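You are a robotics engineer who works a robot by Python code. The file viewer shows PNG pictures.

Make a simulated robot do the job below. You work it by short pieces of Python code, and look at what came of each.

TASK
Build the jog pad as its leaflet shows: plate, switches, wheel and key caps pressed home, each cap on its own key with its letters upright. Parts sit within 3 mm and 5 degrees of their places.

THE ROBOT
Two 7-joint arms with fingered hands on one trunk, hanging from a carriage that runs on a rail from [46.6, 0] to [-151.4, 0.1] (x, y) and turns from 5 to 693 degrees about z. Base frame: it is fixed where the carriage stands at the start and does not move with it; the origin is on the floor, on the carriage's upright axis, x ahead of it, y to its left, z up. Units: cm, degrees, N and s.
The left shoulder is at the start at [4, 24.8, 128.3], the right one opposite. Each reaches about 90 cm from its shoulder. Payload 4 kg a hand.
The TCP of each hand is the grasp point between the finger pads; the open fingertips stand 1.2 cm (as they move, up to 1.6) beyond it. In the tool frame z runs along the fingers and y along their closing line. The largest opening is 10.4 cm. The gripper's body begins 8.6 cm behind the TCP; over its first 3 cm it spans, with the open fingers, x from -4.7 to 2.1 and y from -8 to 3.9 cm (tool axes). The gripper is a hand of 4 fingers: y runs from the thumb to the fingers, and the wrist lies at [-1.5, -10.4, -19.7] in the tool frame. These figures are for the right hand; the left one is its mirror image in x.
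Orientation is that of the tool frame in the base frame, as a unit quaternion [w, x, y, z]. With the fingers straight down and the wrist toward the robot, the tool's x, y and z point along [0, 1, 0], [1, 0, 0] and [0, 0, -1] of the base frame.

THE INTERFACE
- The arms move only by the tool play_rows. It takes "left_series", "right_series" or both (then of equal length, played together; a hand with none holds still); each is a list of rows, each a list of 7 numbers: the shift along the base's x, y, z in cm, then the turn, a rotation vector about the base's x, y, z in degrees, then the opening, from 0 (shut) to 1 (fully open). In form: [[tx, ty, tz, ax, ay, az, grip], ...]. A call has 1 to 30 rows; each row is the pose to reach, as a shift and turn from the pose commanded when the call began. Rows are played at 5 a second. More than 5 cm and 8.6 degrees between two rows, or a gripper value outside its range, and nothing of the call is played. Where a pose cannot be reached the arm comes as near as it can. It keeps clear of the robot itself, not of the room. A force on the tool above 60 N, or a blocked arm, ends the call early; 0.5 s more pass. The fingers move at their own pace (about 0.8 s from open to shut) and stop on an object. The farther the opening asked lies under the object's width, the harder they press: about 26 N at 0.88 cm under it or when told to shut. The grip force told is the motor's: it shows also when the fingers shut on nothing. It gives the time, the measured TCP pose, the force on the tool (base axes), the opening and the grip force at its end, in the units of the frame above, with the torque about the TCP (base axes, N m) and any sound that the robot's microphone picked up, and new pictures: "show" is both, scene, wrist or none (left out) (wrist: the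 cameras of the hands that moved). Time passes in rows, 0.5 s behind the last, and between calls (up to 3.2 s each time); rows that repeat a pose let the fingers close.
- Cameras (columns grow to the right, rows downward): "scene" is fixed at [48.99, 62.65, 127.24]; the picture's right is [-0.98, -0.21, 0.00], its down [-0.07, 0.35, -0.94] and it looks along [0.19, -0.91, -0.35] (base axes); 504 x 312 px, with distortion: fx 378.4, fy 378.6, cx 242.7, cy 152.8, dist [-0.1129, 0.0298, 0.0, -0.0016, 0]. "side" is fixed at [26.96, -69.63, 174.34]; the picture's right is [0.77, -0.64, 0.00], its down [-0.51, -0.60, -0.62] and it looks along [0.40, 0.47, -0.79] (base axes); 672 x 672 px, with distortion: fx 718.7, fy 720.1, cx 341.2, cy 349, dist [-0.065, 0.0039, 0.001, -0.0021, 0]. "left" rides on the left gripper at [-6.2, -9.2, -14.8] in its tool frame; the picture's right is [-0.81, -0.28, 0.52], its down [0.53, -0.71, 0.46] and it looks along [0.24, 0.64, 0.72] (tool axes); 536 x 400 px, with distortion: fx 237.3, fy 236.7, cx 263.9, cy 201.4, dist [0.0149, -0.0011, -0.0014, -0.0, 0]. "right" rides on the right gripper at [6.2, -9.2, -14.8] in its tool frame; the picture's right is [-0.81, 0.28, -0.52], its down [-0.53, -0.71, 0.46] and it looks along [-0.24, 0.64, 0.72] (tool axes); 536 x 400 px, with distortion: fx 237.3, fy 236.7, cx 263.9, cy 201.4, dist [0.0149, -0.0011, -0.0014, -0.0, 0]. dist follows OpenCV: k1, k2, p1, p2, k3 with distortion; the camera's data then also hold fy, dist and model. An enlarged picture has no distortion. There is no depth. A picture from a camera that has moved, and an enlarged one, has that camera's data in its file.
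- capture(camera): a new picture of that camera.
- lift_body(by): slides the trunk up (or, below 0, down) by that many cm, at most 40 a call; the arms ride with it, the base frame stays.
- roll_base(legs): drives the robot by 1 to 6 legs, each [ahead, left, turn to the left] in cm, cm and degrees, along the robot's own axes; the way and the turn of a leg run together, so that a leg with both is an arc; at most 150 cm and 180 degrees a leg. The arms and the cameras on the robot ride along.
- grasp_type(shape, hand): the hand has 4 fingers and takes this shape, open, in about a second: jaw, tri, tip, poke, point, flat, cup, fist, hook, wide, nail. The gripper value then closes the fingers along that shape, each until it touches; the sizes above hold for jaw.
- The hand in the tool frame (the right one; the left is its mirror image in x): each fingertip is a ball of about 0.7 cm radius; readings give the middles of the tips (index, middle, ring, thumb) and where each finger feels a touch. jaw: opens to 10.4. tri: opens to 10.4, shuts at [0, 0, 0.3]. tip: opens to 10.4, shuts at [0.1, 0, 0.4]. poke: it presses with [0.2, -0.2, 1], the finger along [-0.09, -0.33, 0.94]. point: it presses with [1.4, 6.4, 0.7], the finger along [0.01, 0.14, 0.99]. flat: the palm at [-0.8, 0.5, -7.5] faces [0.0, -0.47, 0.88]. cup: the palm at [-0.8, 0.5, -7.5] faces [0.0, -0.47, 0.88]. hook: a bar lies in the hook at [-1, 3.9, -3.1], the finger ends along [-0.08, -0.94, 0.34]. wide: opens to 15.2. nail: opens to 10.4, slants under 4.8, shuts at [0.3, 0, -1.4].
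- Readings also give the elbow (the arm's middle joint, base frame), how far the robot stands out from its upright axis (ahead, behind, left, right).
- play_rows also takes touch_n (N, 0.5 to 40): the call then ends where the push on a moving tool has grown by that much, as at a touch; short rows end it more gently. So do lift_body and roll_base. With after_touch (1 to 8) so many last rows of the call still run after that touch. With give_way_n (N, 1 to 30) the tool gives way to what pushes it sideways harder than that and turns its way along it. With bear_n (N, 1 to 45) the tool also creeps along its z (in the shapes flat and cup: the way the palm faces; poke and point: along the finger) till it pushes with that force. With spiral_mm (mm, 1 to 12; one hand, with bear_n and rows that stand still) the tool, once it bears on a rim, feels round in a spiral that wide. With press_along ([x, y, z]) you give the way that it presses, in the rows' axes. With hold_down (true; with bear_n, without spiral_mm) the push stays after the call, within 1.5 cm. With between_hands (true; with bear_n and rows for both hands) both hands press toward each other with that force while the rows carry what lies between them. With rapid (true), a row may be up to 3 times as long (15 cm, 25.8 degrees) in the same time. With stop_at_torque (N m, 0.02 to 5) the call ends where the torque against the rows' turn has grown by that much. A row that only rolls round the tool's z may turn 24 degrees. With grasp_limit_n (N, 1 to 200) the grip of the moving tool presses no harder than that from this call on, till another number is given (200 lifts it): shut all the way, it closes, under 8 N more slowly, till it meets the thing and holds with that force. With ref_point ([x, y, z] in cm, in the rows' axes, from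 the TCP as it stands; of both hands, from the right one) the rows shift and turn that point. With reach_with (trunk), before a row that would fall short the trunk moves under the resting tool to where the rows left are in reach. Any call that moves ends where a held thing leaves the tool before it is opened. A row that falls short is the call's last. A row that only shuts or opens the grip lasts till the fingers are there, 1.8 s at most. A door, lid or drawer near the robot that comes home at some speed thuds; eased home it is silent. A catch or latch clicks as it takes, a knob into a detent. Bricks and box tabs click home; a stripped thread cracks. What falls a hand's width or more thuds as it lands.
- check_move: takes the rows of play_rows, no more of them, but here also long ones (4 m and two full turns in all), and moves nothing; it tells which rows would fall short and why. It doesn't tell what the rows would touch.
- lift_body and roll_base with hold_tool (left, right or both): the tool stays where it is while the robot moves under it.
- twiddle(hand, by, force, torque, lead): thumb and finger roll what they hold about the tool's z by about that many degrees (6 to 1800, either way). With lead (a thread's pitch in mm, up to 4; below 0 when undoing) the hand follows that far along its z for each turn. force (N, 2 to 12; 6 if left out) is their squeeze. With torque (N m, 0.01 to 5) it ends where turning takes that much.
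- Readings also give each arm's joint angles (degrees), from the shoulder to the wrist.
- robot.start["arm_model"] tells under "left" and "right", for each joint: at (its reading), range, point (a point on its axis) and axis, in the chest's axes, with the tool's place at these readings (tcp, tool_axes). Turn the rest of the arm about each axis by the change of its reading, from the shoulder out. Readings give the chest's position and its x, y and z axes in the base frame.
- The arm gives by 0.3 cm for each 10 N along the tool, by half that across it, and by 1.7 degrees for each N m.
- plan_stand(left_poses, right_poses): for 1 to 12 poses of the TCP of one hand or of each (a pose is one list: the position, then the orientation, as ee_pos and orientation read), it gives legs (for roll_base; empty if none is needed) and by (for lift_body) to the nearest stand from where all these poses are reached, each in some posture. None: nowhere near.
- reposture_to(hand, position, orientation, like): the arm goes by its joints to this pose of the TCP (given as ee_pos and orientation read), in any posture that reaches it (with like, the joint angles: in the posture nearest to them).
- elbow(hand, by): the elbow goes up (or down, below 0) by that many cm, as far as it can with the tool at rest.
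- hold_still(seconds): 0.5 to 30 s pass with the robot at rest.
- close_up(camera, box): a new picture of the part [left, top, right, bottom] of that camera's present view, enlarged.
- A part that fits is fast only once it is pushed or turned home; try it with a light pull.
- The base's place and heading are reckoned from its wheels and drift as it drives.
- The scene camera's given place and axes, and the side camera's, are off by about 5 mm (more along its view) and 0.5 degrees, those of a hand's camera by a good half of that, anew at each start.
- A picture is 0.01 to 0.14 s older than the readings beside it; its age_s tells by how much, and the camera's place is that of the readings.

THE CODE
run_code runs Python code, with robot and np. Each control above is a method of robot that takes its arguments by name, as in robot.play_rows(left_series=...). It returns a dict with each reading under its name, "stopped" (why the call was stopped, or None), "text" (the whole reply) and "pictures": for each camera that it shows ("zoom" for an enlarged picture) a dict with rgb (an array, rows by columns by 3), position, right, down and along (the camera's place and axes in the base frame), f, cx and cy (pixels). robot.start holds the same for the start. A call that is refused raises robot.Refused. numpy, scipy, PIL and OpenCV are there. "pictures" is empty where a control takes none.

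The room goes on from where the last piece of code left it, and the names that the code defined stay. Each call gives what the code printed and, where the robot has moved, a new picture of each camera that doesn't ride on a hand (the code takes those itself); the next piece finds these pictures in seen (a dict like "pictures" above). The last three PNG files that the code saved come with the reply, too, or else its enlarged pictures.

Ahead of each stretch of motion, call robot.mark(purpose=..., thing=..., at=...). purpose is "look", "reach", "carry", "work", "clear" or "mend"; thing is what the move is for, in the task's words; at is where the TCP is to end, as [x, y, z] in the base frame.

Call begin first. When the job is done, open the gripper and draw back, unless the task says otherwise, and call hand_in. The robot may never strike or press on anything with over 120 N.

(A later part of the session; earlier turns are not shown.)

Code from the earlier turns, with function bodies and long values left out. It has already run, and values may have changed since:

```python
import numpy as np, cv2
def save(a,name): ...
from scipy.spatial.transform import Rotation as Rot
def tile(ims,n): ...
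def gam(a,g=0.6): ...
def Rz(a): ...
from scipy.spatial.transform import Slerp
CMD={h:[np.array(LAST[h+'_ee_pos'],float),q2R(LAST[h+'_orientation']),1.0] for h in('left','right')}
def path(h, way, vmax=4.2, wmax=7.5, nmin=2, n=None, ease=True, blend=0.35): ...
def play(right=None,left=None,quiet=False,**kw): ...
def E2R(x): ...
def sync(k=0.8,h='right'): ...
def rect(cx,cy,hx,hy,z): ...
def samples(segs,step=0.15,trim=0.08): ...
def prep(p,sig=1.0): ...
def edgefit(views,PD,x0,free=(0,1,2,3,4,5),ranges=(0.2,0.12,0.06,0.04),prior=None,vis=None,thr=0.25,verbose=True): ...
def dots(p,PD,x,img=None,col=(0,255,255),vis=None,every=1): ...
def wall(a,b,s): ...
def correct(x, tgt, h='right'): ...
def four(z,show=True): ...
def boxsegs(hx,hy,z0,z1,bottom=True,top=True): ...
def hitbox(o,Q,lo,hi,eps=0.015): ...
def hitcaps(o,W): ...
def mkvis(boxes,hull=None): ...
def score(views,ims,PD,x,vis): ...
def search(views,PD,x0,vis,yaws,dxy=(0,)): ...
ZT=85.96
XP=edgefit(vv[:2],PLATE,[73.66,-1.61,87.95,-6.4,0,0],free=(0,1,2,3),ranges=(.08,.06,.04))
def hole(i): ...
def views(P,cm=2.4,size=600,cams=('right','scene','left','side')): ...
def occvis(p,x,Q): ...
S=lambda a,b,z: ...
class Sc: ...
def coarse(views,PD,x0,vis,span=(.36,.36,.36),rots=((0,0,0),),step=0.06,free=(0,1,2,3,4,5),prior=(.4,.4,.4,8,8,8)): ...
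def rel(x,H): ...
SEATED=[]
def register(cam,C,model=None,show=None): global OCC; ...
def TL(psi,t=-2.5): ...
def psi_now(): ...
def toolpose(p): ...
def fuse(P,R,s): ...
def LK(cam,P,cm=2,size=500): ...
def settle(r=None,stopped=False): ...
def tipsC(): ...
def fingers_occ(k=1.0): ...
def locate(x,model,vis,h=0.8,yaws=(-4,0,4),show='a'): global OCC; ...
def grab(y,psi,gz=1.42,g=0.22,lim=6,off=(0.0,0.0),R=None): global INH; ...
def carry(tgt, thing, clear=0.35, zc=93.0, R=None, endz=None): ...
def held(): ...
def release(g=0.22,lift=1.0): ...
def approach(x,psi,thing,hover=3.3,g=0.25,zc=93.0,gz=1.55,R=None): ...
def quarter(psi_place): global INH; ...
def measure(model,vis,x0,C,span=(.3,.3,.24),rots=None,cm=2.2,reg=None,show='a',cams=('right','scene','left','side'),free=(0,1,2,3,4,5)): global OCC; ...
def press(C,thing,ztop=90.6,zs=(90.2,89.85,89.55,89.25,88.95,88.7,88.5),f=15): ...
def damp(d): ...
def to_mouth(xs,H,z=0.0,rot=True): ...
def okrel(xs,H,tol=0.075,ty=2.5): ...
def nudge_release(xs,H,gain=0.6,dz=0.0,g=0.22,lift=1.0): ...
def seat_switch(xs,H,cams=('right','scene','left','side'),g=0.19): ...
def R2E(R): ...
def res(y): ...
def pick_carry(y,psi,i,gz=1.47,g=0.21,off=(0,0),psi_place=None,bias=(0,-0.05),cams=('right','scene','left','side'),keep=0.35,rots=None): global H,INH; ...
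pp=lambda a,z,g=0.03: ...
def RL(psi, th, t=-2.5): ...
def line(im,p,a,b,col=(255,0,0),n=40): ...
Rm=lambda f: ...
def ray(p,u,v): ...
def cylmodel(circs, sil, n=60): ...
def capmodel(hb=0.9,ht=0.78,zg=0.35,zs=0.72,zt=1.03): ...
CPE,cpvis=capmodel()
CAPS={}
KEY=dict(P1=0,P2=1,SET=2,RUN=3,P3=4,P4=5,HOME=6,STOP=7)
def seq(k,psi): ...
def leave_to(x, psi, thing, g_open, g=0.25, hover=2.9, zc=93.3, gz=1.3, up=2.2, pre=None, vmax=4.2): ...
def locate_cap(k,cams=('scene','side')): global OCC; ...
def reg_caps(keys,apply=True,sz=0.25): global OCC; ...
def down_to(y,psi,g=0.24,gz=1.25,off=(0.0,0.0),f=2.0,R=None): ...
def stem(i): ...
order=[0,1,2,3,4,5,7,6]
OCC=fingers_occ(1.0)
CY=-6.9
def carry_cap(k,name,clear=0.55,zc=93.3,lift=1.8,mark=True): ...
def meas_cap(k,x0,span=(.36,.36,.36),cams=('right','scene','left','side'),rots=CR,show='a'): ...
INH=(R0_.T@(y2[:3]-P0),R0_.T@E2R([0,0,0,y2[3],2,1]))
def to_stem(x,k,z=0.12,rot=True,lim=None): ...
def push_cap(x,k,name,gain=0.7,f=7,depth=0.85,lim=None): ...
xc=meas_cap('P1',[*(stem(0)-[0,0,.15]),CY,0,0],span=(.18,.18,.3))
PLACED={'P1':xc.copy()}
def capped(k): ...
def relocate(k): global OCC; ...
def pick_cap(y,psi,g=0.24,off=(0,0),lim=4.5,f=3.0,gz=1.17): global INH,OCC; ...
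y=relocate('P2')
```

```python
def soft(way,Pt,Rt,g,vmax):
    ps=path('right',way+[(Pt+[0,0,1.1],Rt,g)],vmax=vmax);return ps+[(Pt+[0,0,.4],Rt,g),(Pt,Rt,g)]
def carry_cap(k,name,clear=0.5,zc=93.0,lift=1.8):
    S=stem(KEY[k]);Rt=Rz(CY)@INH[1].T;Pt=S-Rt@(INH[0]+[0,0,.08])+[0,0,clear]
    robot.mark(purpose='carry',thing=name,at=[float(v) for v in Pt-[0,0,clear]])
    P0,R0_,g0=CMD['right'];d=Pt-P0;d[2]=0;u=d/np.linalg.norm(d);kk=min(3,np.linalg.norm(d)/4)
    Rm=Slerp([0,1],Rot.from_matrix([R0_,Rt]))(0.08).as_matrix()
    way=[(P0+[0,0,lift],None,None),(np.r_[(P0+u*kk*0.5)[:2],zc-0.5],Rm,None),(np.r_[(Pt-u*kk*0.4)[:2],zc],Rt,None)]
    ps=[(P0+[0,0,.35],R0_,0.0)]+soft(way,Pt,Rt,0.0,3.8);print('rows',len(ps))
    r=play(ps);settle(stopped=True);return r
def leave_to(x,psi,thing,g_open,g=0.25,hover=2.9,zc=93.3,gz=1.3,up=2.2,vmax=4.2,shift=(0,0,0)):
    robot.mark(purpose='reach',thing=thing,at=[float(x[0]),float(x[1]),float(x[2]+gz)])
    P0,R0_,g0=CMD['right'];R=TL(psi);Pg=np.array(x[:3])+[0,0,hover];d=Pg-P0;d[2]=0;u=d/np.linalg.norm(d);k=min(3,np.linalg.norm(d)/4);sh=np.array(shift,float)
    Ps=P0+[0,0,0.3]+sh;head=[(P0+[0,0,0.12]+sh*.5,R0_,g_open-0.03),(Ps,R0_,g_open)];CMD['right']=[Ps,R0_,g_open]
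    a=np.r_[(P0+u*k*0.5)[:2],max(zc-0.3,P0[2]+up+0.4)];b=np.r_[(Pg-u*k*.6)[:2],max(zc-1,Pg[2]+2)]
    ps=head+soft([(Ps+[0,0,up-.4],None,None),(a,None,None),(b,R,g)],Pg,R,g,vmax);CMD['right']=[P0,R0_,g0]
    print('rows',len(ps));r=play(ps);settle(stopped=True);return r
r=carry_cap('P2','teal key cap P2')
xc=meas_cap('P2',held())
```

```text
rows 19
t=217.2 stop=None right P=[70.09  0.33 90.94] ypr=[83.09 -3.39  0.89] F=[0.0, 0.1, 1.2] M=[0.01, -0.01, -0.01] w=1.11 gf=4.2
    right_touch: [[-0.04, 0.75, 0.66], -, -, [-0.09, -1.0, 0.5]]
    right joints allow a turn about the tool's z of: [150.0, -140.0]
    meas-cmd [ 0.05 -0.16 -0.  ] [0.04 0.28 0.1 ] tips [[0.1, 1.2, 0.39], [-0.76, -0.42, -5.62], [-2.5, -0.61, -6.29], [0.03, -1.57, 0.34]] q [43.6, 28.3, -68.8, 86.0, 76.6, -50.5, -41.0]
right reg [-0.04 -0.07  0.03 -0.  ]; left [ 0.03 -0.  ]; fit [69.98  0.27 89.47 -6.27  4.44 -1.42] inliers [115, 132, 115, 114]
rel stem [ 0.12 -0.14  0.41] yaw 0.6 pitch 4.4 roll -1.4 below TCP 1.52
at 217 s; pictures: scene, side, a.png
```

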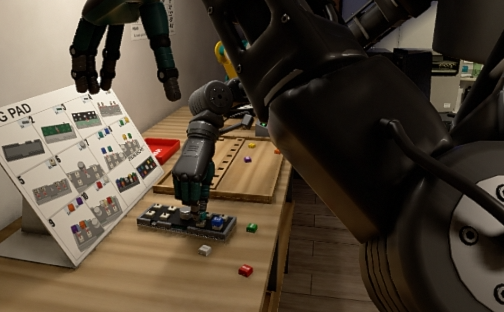

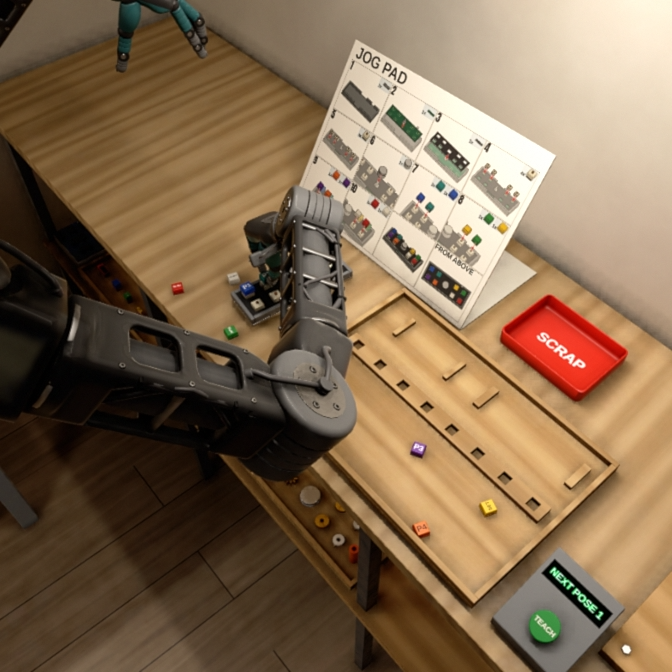

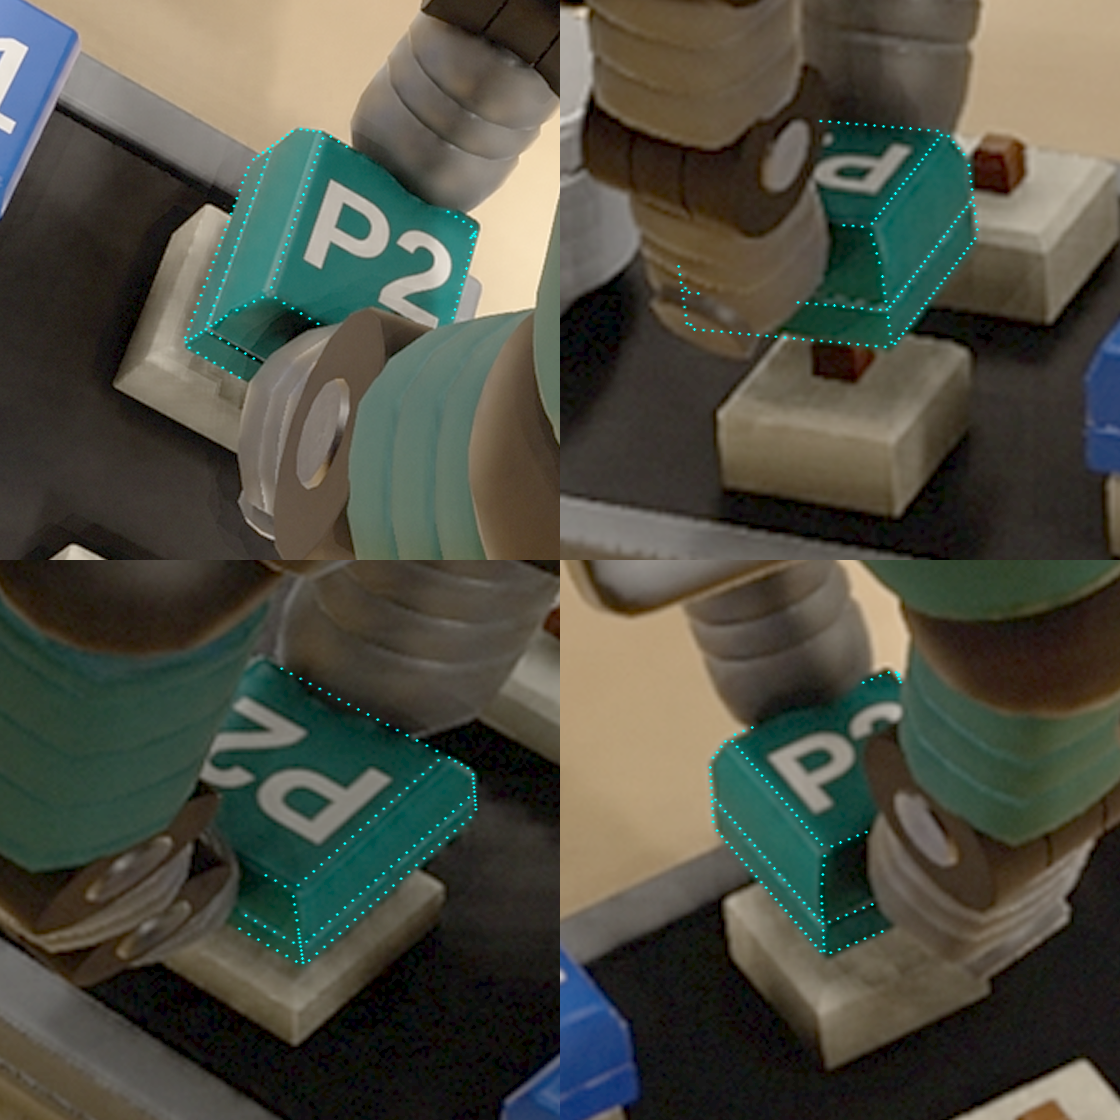

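```python
def finish_cap(x,k,name,cams=('right','scene','left','side')):
    for it in range(3):
        d=(x[:3]-stem(KEY[k]));tilt=max(abs(x[4]),abs(x[5]),abs((x[3]-CY+180)%360-180))
        if np.linalg.norm(d[:2])<(0.13 if d[2]<0.3 else 0.09) and tilt<3: break
        tg=to_stem(x,k,0.14,rot=tilt>1.5);x=meas_cap(k,tg,span=(.24,.24,.24),cams=cams,show='b')
    else:
        d=(x[:3]-stem(KEY[k]))
        if np.linalg.norm(d[:2])>0.13: print('NOT LINED UP');return x,False
    r=push_cap(x,k,name);ok='snap' in r['text']
    x=meas_cap(k,[*(stem(KEY[k])-[0,0,.2]),CY,0,0],span=(.18,.18,.24),cams=cams)
    if ok: PLACED[k]=x.copy();capped(k)
    print(k,'snap',ok);return x,ok
xc,ok=finish_cap(xc,'P2','teal key cap P2')
```

```text
t=218.1 stop=None right P=[69.87  0.43 90.63] ypr=[82.68 -4.83 -3.6 ] F=[0.1, 0.0, 0.8] M=[-0.01, 0.05, 0.0] w=1.11 gf=4.6
    right_touch: [[-0.03, 0.82, 0.57], -, -, [0.07, -1.06, 0.42]]
    right joints allow a turn about the tool's z of: [130.0, -150.0]
    meas-cmd [-0.09  0.07 -0.1 ] [-0.07 -0.02 -0.02] tips [[0.1, 1.2, 0.39], [-0.76, -0.42, -5.62], [-2.5, -0.61, -6.29], [0.03, -1.57, 0.34]] q [41.8, 30.2, -69.2, 89.7, 71.7, -45.9, -39.4]
right reg [-0.03 -0.02 -0.03 -0.02]; left [0.03 0.  ]; fit [69.89  0.34 89.15 -6.93  1.3   0.49] inliers [122, 118, 101, 108]
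rel stem [ 0.02 -0.08  0.09] yaw -0.0 pitch 1.3 roll 0.5 below TCP 1.54
t=219.7 stop=None right P=[69.97  0.59 90.05] ypr=[82.69 -4.95 -3.71] F=[-1.2, -1.4, 5.9] M=[0.0, 0.03, 0.03] w=0.95 gf=4.0
    right_touch: [[0.14, 0.75, 0.65], -, -, [0.15, -0.98, 0.38]]
    right joints allow a turn about the tool's z of: [130.0, -150.0]
    heard: snap
    meas-cmd [0.05 0.19 0.14] [ 0.04 -0.14 -0.02] tips [[0.1, 1.2, 0.39], [-0.88, -0.3, -5.56], [-2.44, -0.55, -6.34], [0.15, -1.65, 0.46]] q [41.4, 29.8, -69.2, 88.7, 71.8, -45.4, -40.2]
right reg [0.12 0.04 0.28 0.08]; left [ 0.03 -0.01]; fit [69.89  0.42 88.78 -7.32  2.7  -0.62] inliers [121, 123, 115, 107]
rel stem [ 0.01 -0.01 -0.28] yaw -0.4 pitch 2.7 roll -0.6 below TCP 1.41
P2 snap True
at 220 s; pictures: scene, side, b.png, a.png
```

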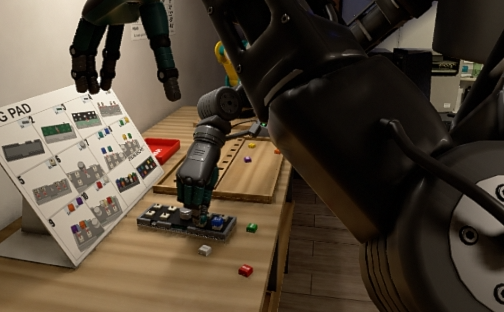

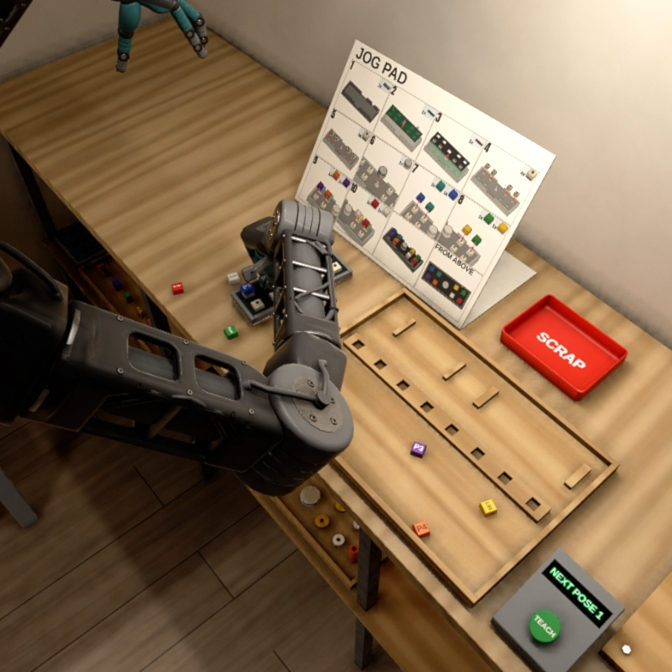

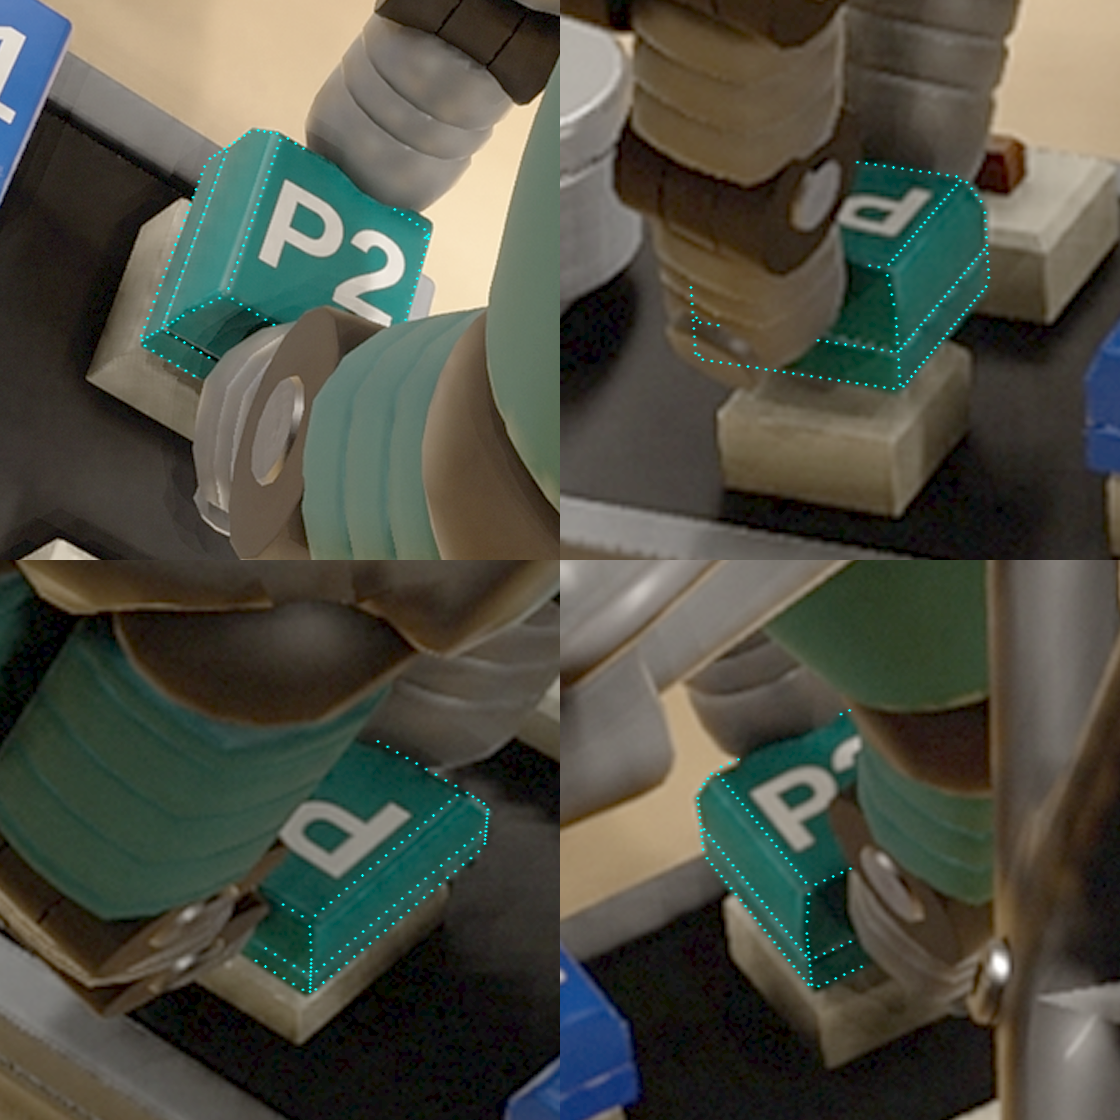

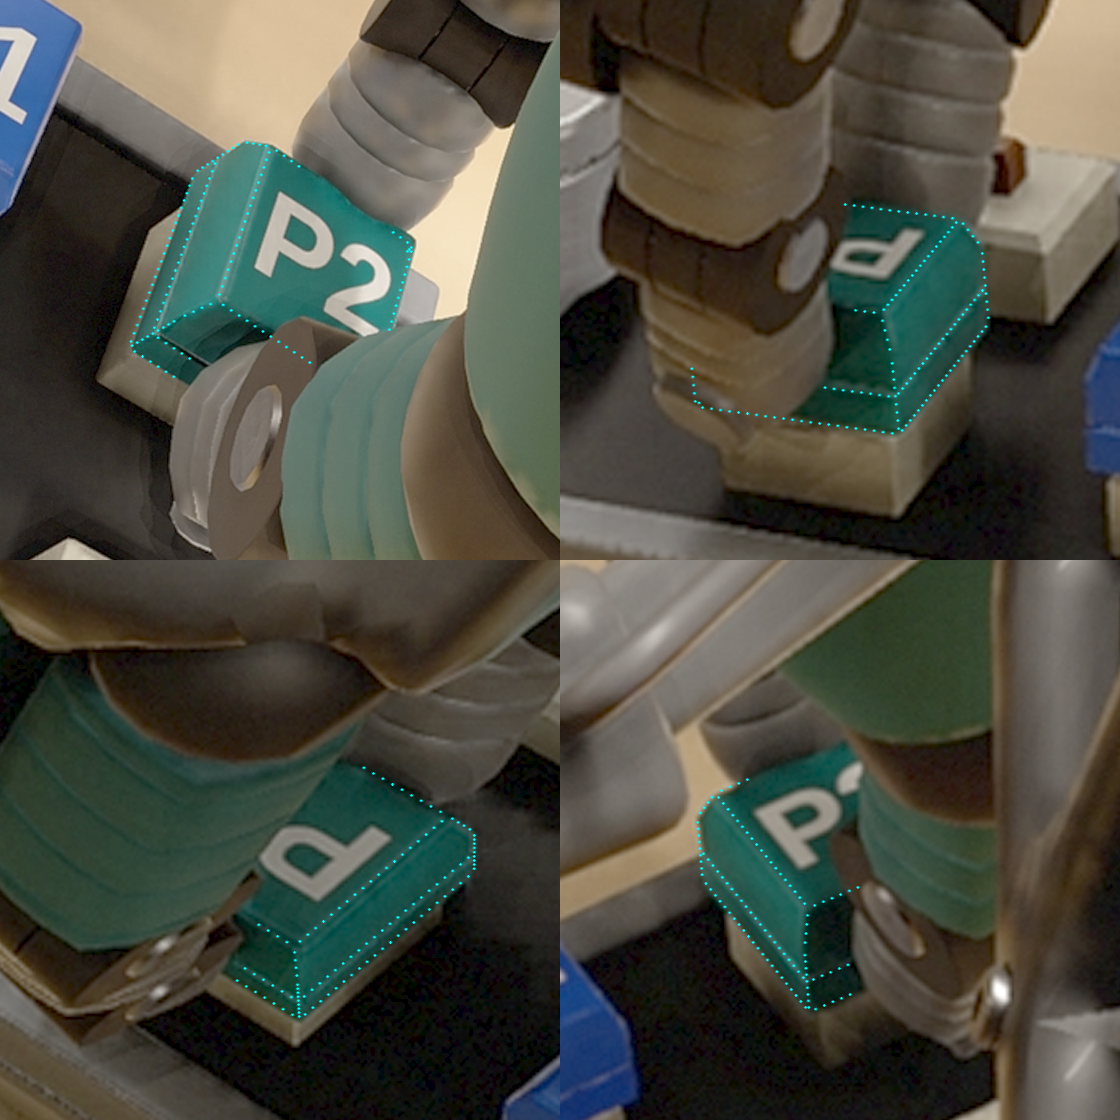

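```python
r=leave_to(CAPS['SET'],69.4,'yellow key cap SET',0.21)
def verify(keys,cams=('scene','left','side'),name='c'):
    global OCC
    ims=[]
    for k in keys:
        S=stem(KEY[k]);OCC=[(x[:3]+[0,0,.8],x[:3]+[0,0,h],0.95) for j,(x,h) in enumerate(SEATED) if j!=order.index(KEY[k])]
        v=views(S+[0,0,.2],1.8,420,cams)
        x=edgefit(v,CPE,[*(S-[0,0,.3]),CY,0,0],ranges=(.1,.06,.04,.03),vis=cpvis,verbose=False)
        print(k,'rel hole',(x[:3]-hole(KEY[k]))@Rz(XP[3]),'yaw %.1f pitch %.1f roll %.1f'%(x[3]-XP[3],x[4],x[5]));ims+=[dots(p,CPE,x,vis=cpvis) for p in v]
    save(tile(ims,len(cams)),name)
verify(['P1','P2'])
y=locate_cap('SET')
```

```text
rows 19
t=223.9 stop=None right P=[ 68.42 -49.94  89.34] ypr=[69.25 -2.49 -0.24] F=[0.3, 0.1, -0.4] M=[-0.02, -0.02, 0.01] w=2.48 gf=0.1
    right joints allow a turn about the tool's z of: [50.0, -90.0]
    meas-cmd [-0.11 -0.03 -0.43] [-0.09 -0.22 -0.16] tips [[0.02, 2.06, 0.43], [-0.9, -0.39, -4.74], [-2.58, -0.74, -5.55], [0.02, -2.11, 0.33]] q [27.5, 66.4, -48.4, 63.9, 122.3, -62.7, -97.8]
P1 rel hole [-0.    0.04  0.87] yaw -0.3 pitch -0.2 roll -0.1
P2 rel hole [0.01 0.03 0.87] yaw 0.1 pitch -0.2 roll -0.2
fit [ 68.56 -50.03  86.87  69.18   0.     0.  ] inliers [144]
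seen - map [ 0.03 -0.13  0.   -0.23] cmd [ 68.45 -49.93  89.34]
at 224 s; pictures: scene, side, c.png, a.png
```

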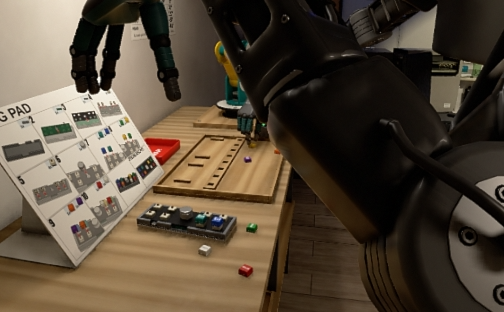

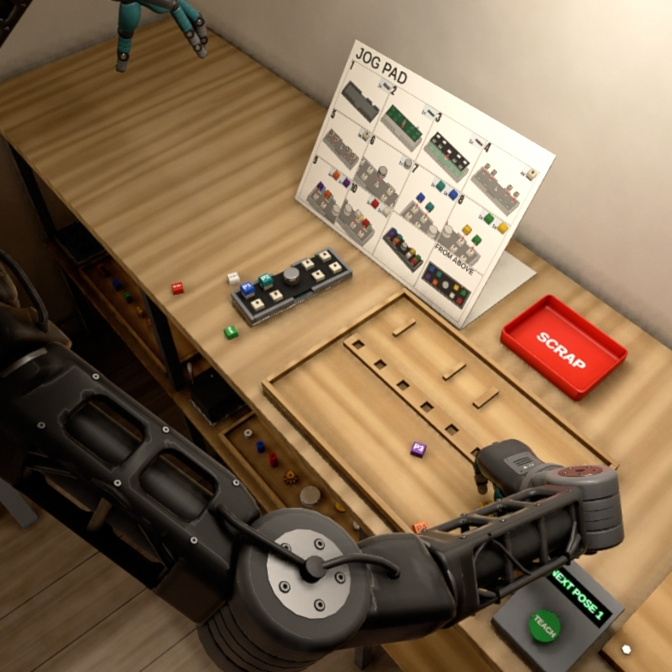

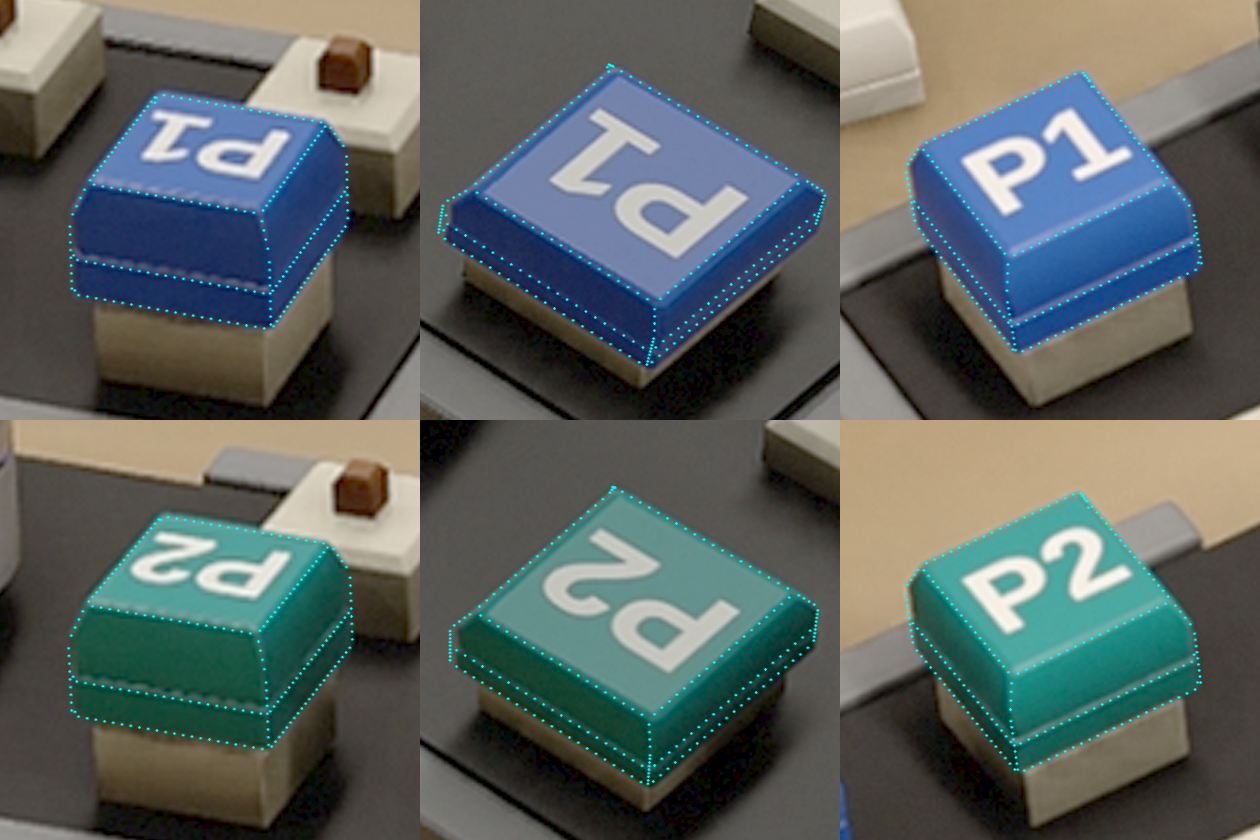

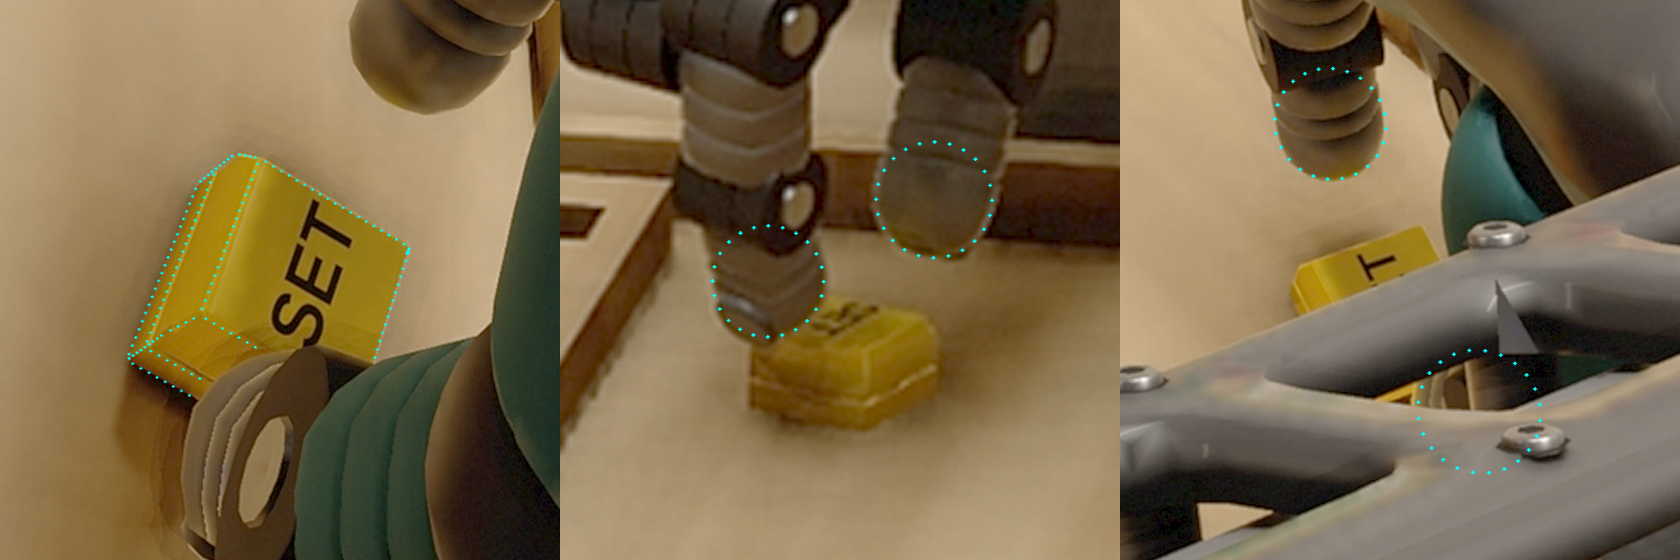

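```python
y1=pick_cap(y,69.4)
if y1 is not None and abs(INH[0][0]-0.1)<0.3:
    r=carry_cap('SET','yellow key cap SET');xc=meas_cap('SET',held())
```

```text
t=225.3 stop=None right P=[ 68.62 -49.99  88.26] ypr=[69.14 -2.38 -0.26] F=[-0.7, -0.4, 1.6] M=[-0.03, 0.06, 0.0] w=2.44 gf=0.0
    right_touch: [-, -, -, [0.45, -2.29, 1.17]]
    right joints allow a turn about the tool's z of: [50.0, -90.0]
    meas-cmd [0.   0.07 0.22] [-0.21 -0.2  -0.27] tips [[0.02, 2.06, 0.43], [-0.9, -0.39, -4.74], [-2.58, -0.74, -5.55], [0.0, -2.13, 0.36]] q [27.7, 64.3, -48.4, 60.9, 121.7, -63.1, -99.3]
t=226.2 stop=None right P=[ 68.62 -50.    88.26] ypr=[69.14 -2.38 -0.26] F=[0.1, -0.4, 1.4] M=[0.02, 0.02, 0.01] w=1.32 gf=4.5
    left_mean force: [-0.25, -0.17, -0.32]
    right_mean force: [0.0, -0.28, 1.52]
    right_touch: [[0.12, 0.67, 0.5], -, -, [0.08, -1.18, 0.64]]
    right joints allow a turn about the tool's z of: [50.0, -90.0]
    meas-cmd [0.   0.06 0.09] [-0.21 -0.2  -0.27] tips [[0.02, 1.12, 0.42], [-0.84, -0.24, -4.9], [-2.5, -0.71, -5.69], [0.0, -1.64, 0.37]] q [27.7, 64.4, -48.5, 61.0, 121.7, -63.1, -99.3]
fit [ 68.48 -50.23  86.87  70.67   0.7   -0.8 ] inliers [128]
[-0.08 -0.19  0.    1.49  0.7  -0.8 ]
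in hand [ 0.07 -0.27  1.29]
rows 19
t=230.6 stop=None right P=[77.82 -0.6  90.87] ypr=[-8.13 -3.12  0.63] F=[0.8, 0.3, -0.5] M=[0.0, 0.01, 0.03] w=0.88 gf=5.0
    right_touch: [[0.05, 0.67, 0.64], -, -, [0.1, -0.95, 0.54]]
    right joints allow a turn about the tool's z of: [80.0, -150.0]
    meas-cmd [-0.19  0.01 -0.07] [-0.18  0.08  0.08] tips [[0.1, 1.14, 0.5], [-0.72, -0.32, -5.62], [-2.46, -0.48, -6.34], [0.08, -1.64, 0.32]] q [33.8, 12.3, -60.3, 84.8, -1.7, -75.7, 68.2]
right reg [ 0.12  0.11  0.18 -0.01]; left [0.03 0.01]; fit [77.94 -0.39 89.38 -9.02  1.13 -0.11] inliers [109, 132, 127, 130]
rel stem [0.09 0.12 0.32] yaw -2.1 pitch 1.1 roll -0.1 below TCP 1.61
at 231 s; pictures: scene, side, b.png, a.png
```

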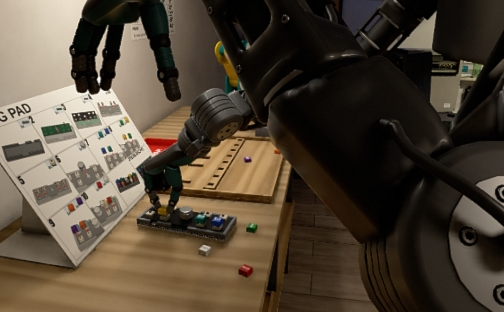

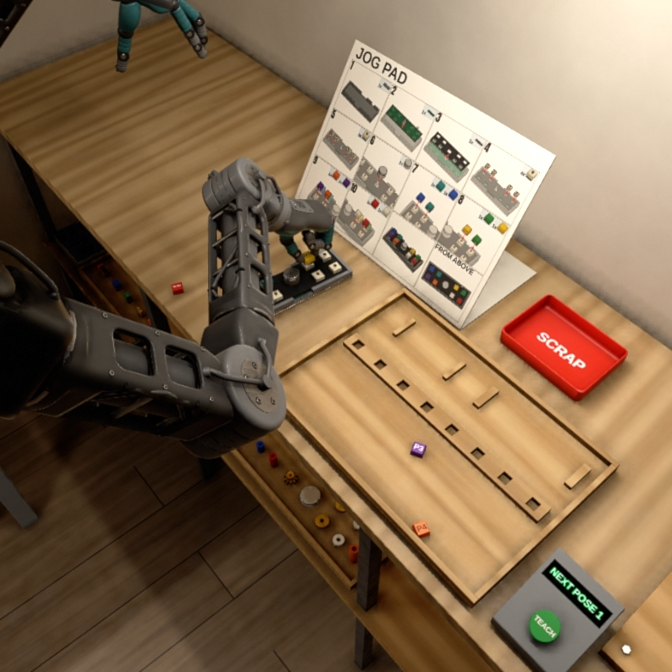

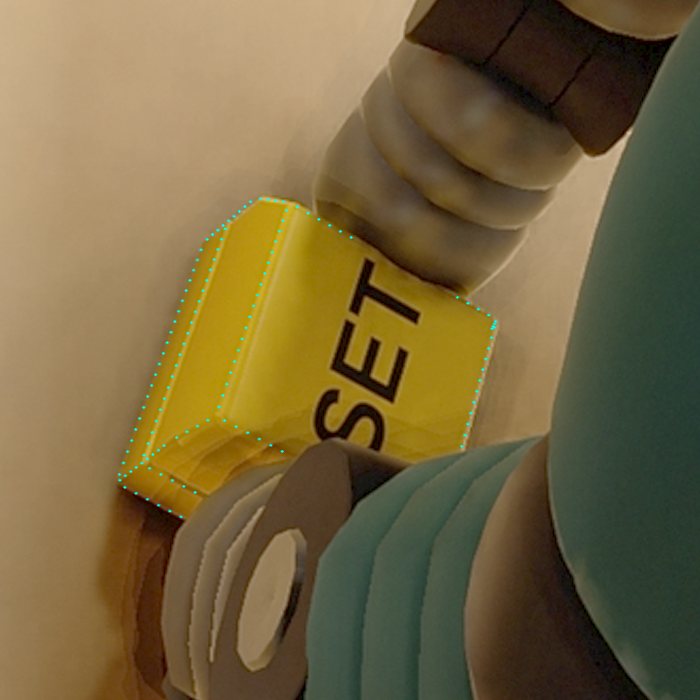

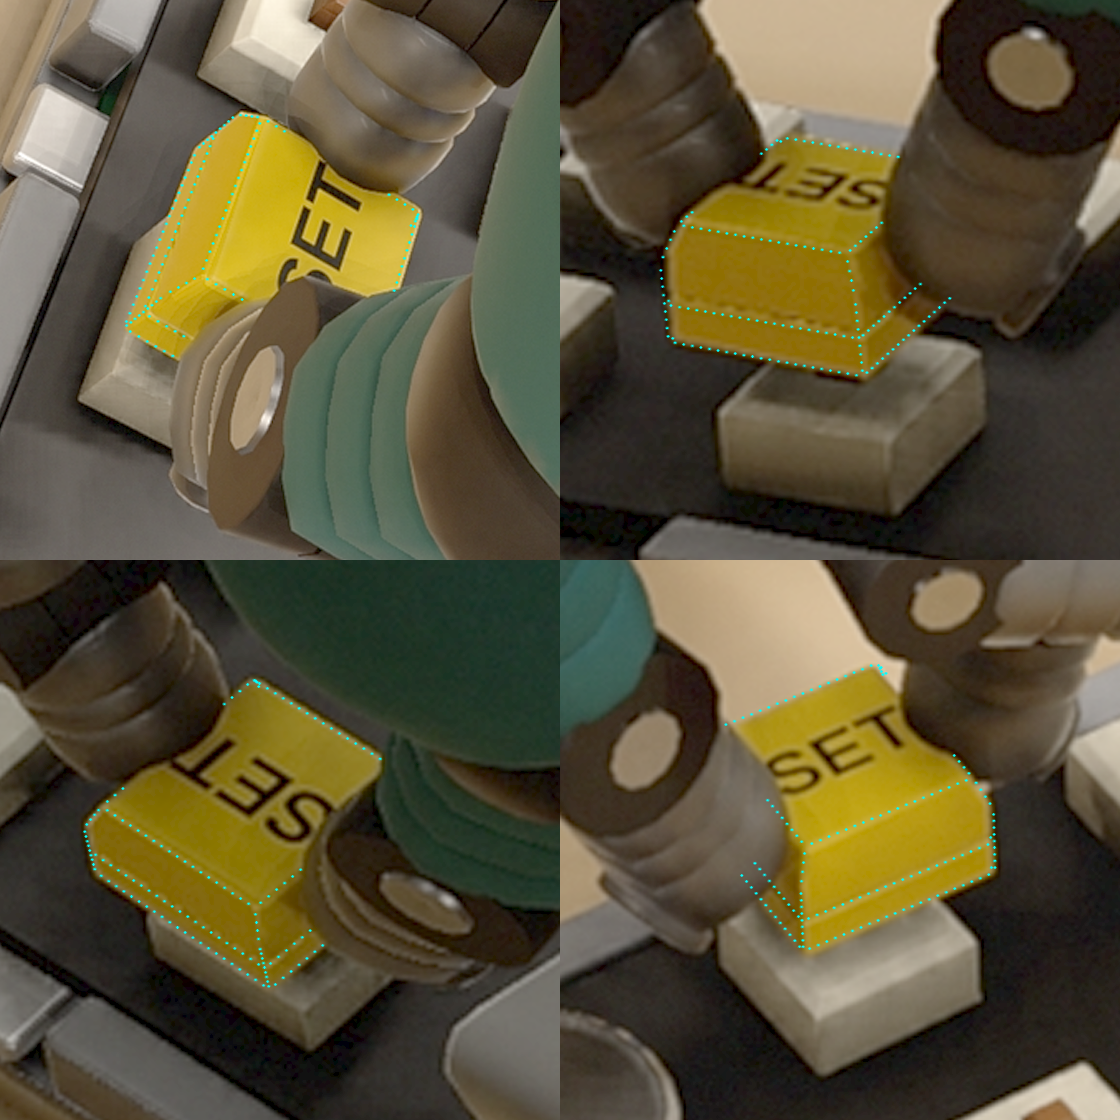

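```python
def push_cap(x,k,name,gain=None,f=7,depth=0.85,lim=None):
    S=stem(KEY[k]);h=x[2]-S[2];t2=np.array([*x[:3],CY,x[4]*.3,x[5]*.3]);t2[:2]+=damp(S-x[:3])[:2]*(1.05 if gain is None else gain)
    P1,R1=correct(x,t2)
    robot.mark(purpose='work',thing=name,at=[float(P1[0]),float(P1[1]),float(P1[2]-h-0.35)])
    zs=([max(0,h-0.25)] if h>0.25 else [])+[max(0,h-0.1)]+list(np.arange(h+0.05,h+depth,0.16));kw={} if lim is None else dict(grasp_limit_n=lim)
    r=play([(P1-[0,0,z],R1,0.0) for z in zs],touch_n=f,**kw)
    if r['stopped']: CMD['right'][0][:2]=P1[:2]
    return r
def push_check(x,k,name,cams=('right','scene','left','side'),**kw):
    r=push_cap(x,k,name,**kw);ok='snap' in r['text']
    x=meas_cap(k,[*(stem(KEY[k])-[0,0,.2]),CY,0,0],span=(.18,.18,.24),cams=cams)
    if ok: PLACED[k]=x.copy();capped(k)
    print(k,'snap',ok);return x,ok
xc,ok=push_check(xc,'SET','yellow key cap SET')
```

```text
t=232.2 stop=None right P=[77.84 -0.68 90.29] ypr=[-6.12 -4.01  0.86] F=[-1.0, -1.3, 5.9] M=[0.0, 0.04, -0.01] w=0.92 gf=4.6
    right_touch: [[0.08, 0.64, 0.59], -, -, [0.14, -1.08, 0.51]]
    right joints allow a turn about the tool's z of: [80.0, -140.0]
    heard: snap
    meas-cmd [-0.09 -0.15  0.31] [ 0.15 -0.08 -0.13] tips [[0.07, 1.11, 0.55], [-0.72, -0.32, -5.62], [-2.46, -0.48, -6.34], [0.08, -1.64, 0.32]] q [33.1, 13.2, -60.8, 85.0, -2.2, -72.8, 67.7]
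right reg [ 0.05 -0.01  0.28 -0.18]; left [ 0.03 -0.01]; fit [77.85 -0.47 88.79 -8.58 -0.27 -0.99] inliers [104, 126, 126, 133]
rel stem [ 0.02  0.03 -0.27] yaw -1.7 pitch -0.3 roll -1.0 below TCP 1.47
SET snap True
at 232 s; pictures: scene, side, a.png
```

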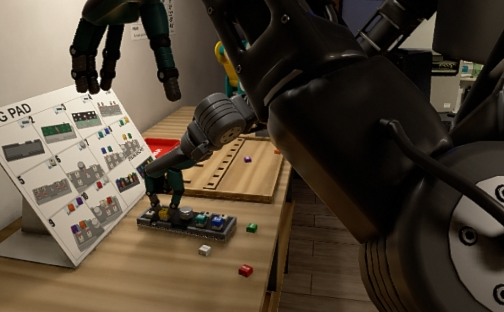

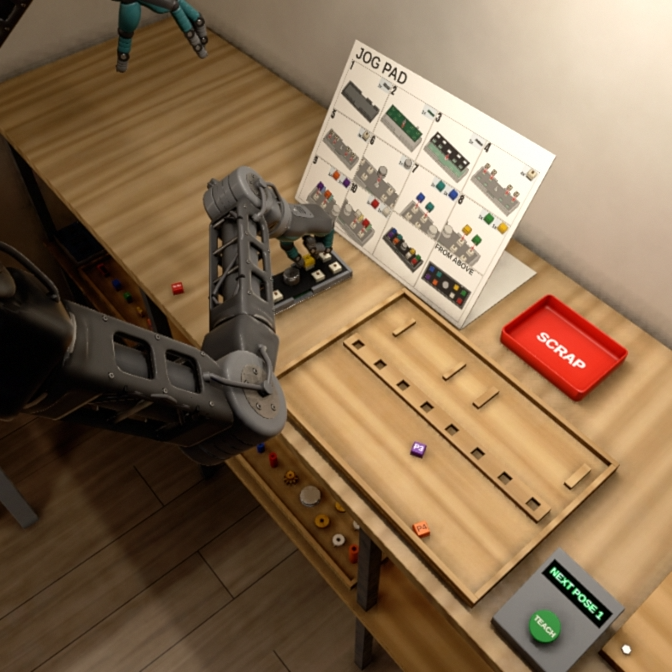

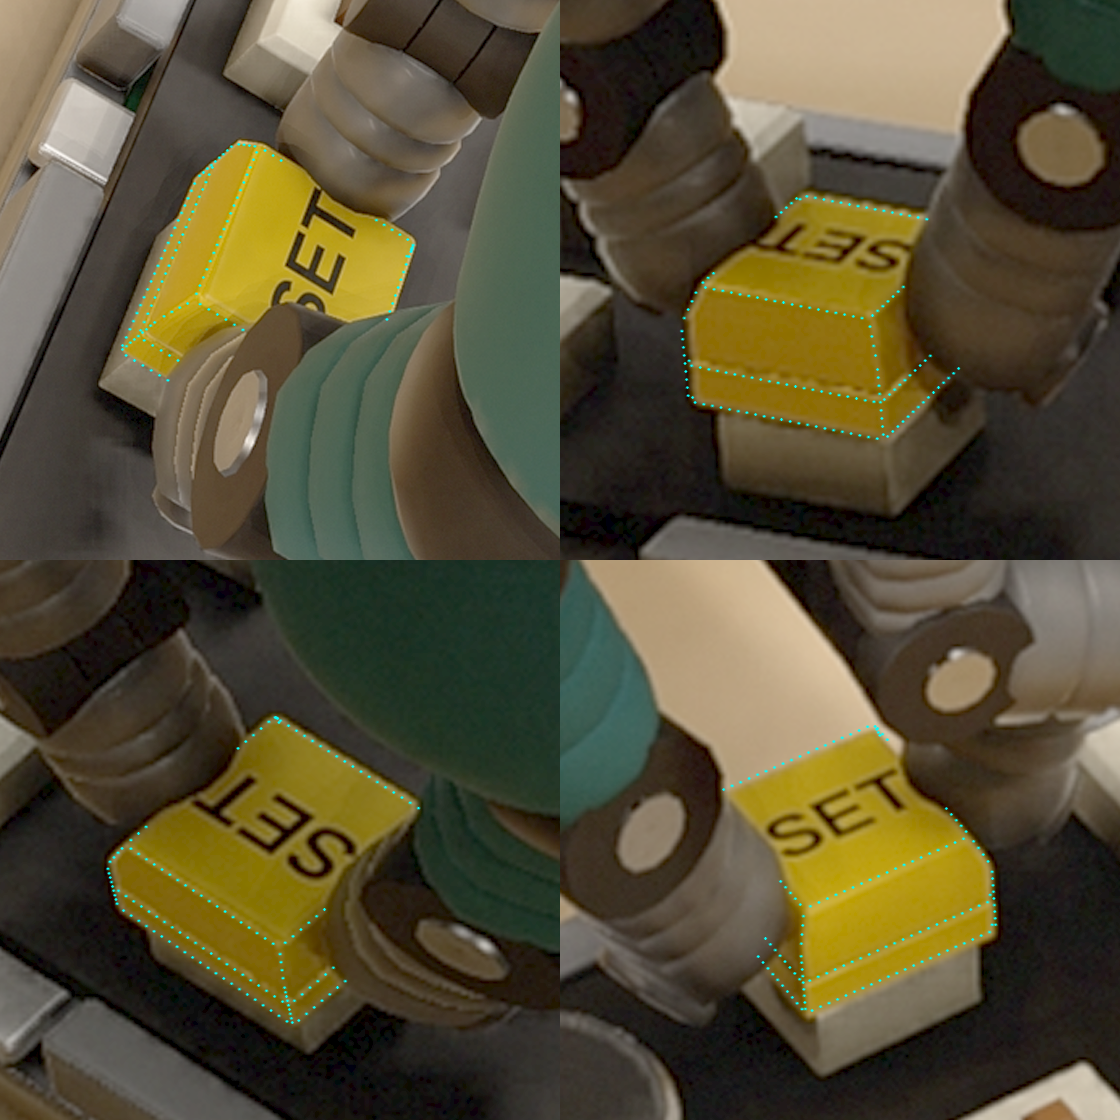

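```python
Rp_=Rz(XP[3]);W=lambda a,b,z:np.r_[(XP[:3]+Rp_@np.array([a,b,0]))[:2],z]
print((CAPS['RUN'][:3]-XP[:3])@Rp_)
ims=[]
for c in('scene','left'):
    p=LK(c,W(-11,-2,87),4.5,800);im=gam(p['rgb'],.6).copy()
    for a,col in((-9.5,(255,0,0)),(-10,(0,255,0))):
        line(im,p,W(a,-4,ZT),W(a,4,ZT),col);line(im,p,W(a,-4,87.95),W(a,4,87.95),col)
    ims.append(im)
save(tile(ims,2),'a')
```

```text
[-13.09  -2.72  -1.97]
at 232 s; pictures: a.png
```

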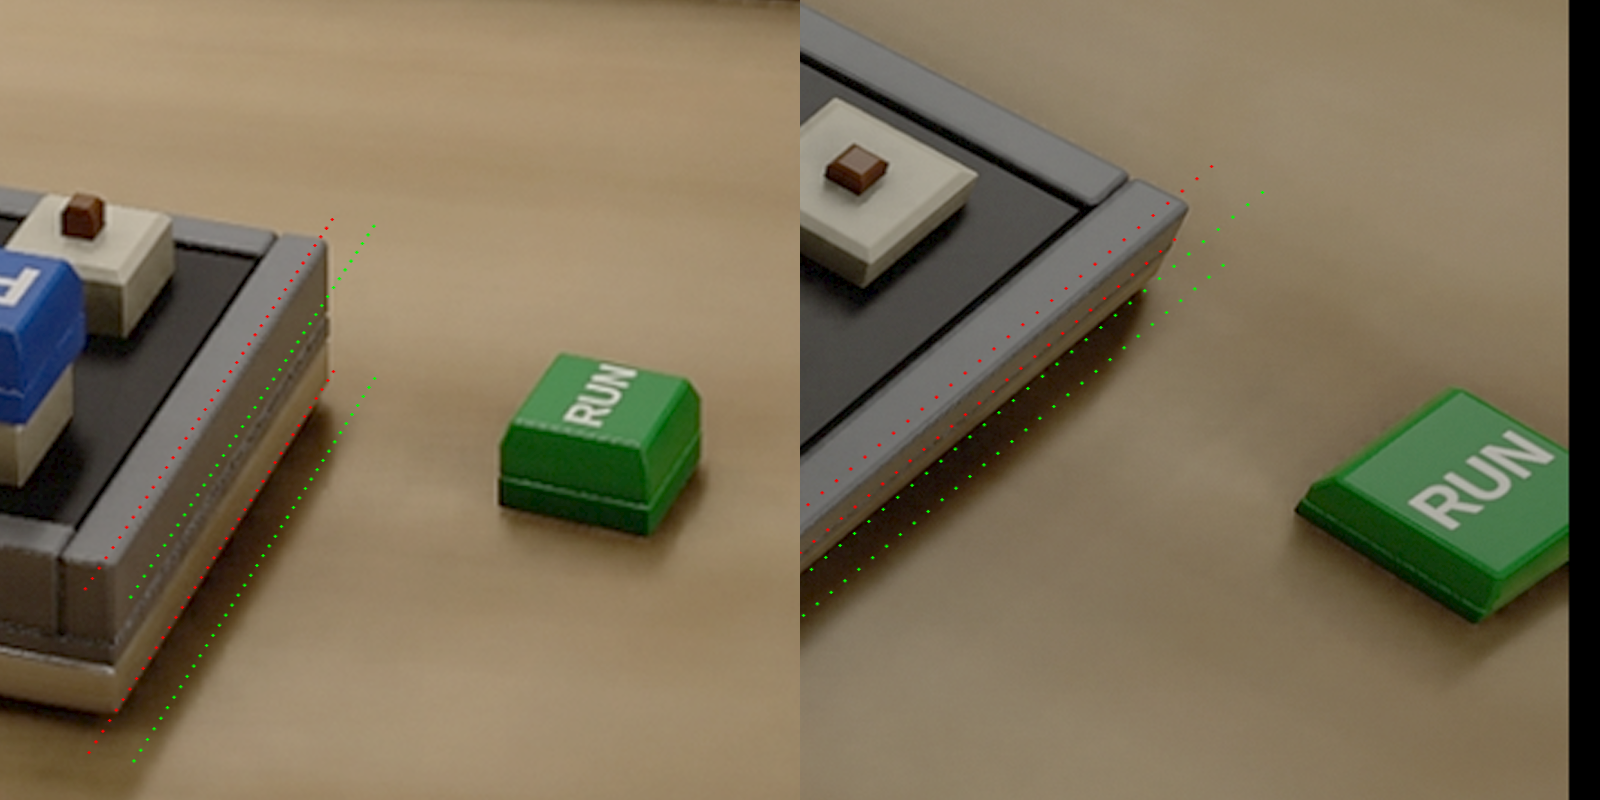

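```python
r=leave_to(CAPS['RUN'],-10,'green key cap RUN',0.21,g=0.22,hover=3.7,zc=93.2)
y=locate_cap('RUN',cams=('scene','left'))
```

```text
rows 11
t=234.9 stop=None right P=[60.22 -2.77 89.39] ypr=[-10.23  -2.26   0.2 ] F=[-0.7, 0.2, -0.5] M=[0.0, -0.02, -0.01] w=1.93 gf=0.1
    right joints allow a turn about the tool's z of: [60.0, -270.0]
    meas-cmd [-0.13  0.07 -0.27] [ 0.24  0.2  -0.22] tips [[-0.04, 1.92, 0.53], [-0.88, -0.42, -4.75], [-2.46, -0.75, -5.59], [0.02, -1.92, 0.27]] q [17.5, 24.2, -68.3, 112.6, -13.5, -89.0, 79.8]
fit [  60.26   -2.84   85.96 -100.5     0.      0.  ] inliers [149]
seen - map [-0.08 -0.01  0.   -0.48] cmd [60.26 -2.78 89.35]
at 235 s; pictures: scene, side, a.png
```

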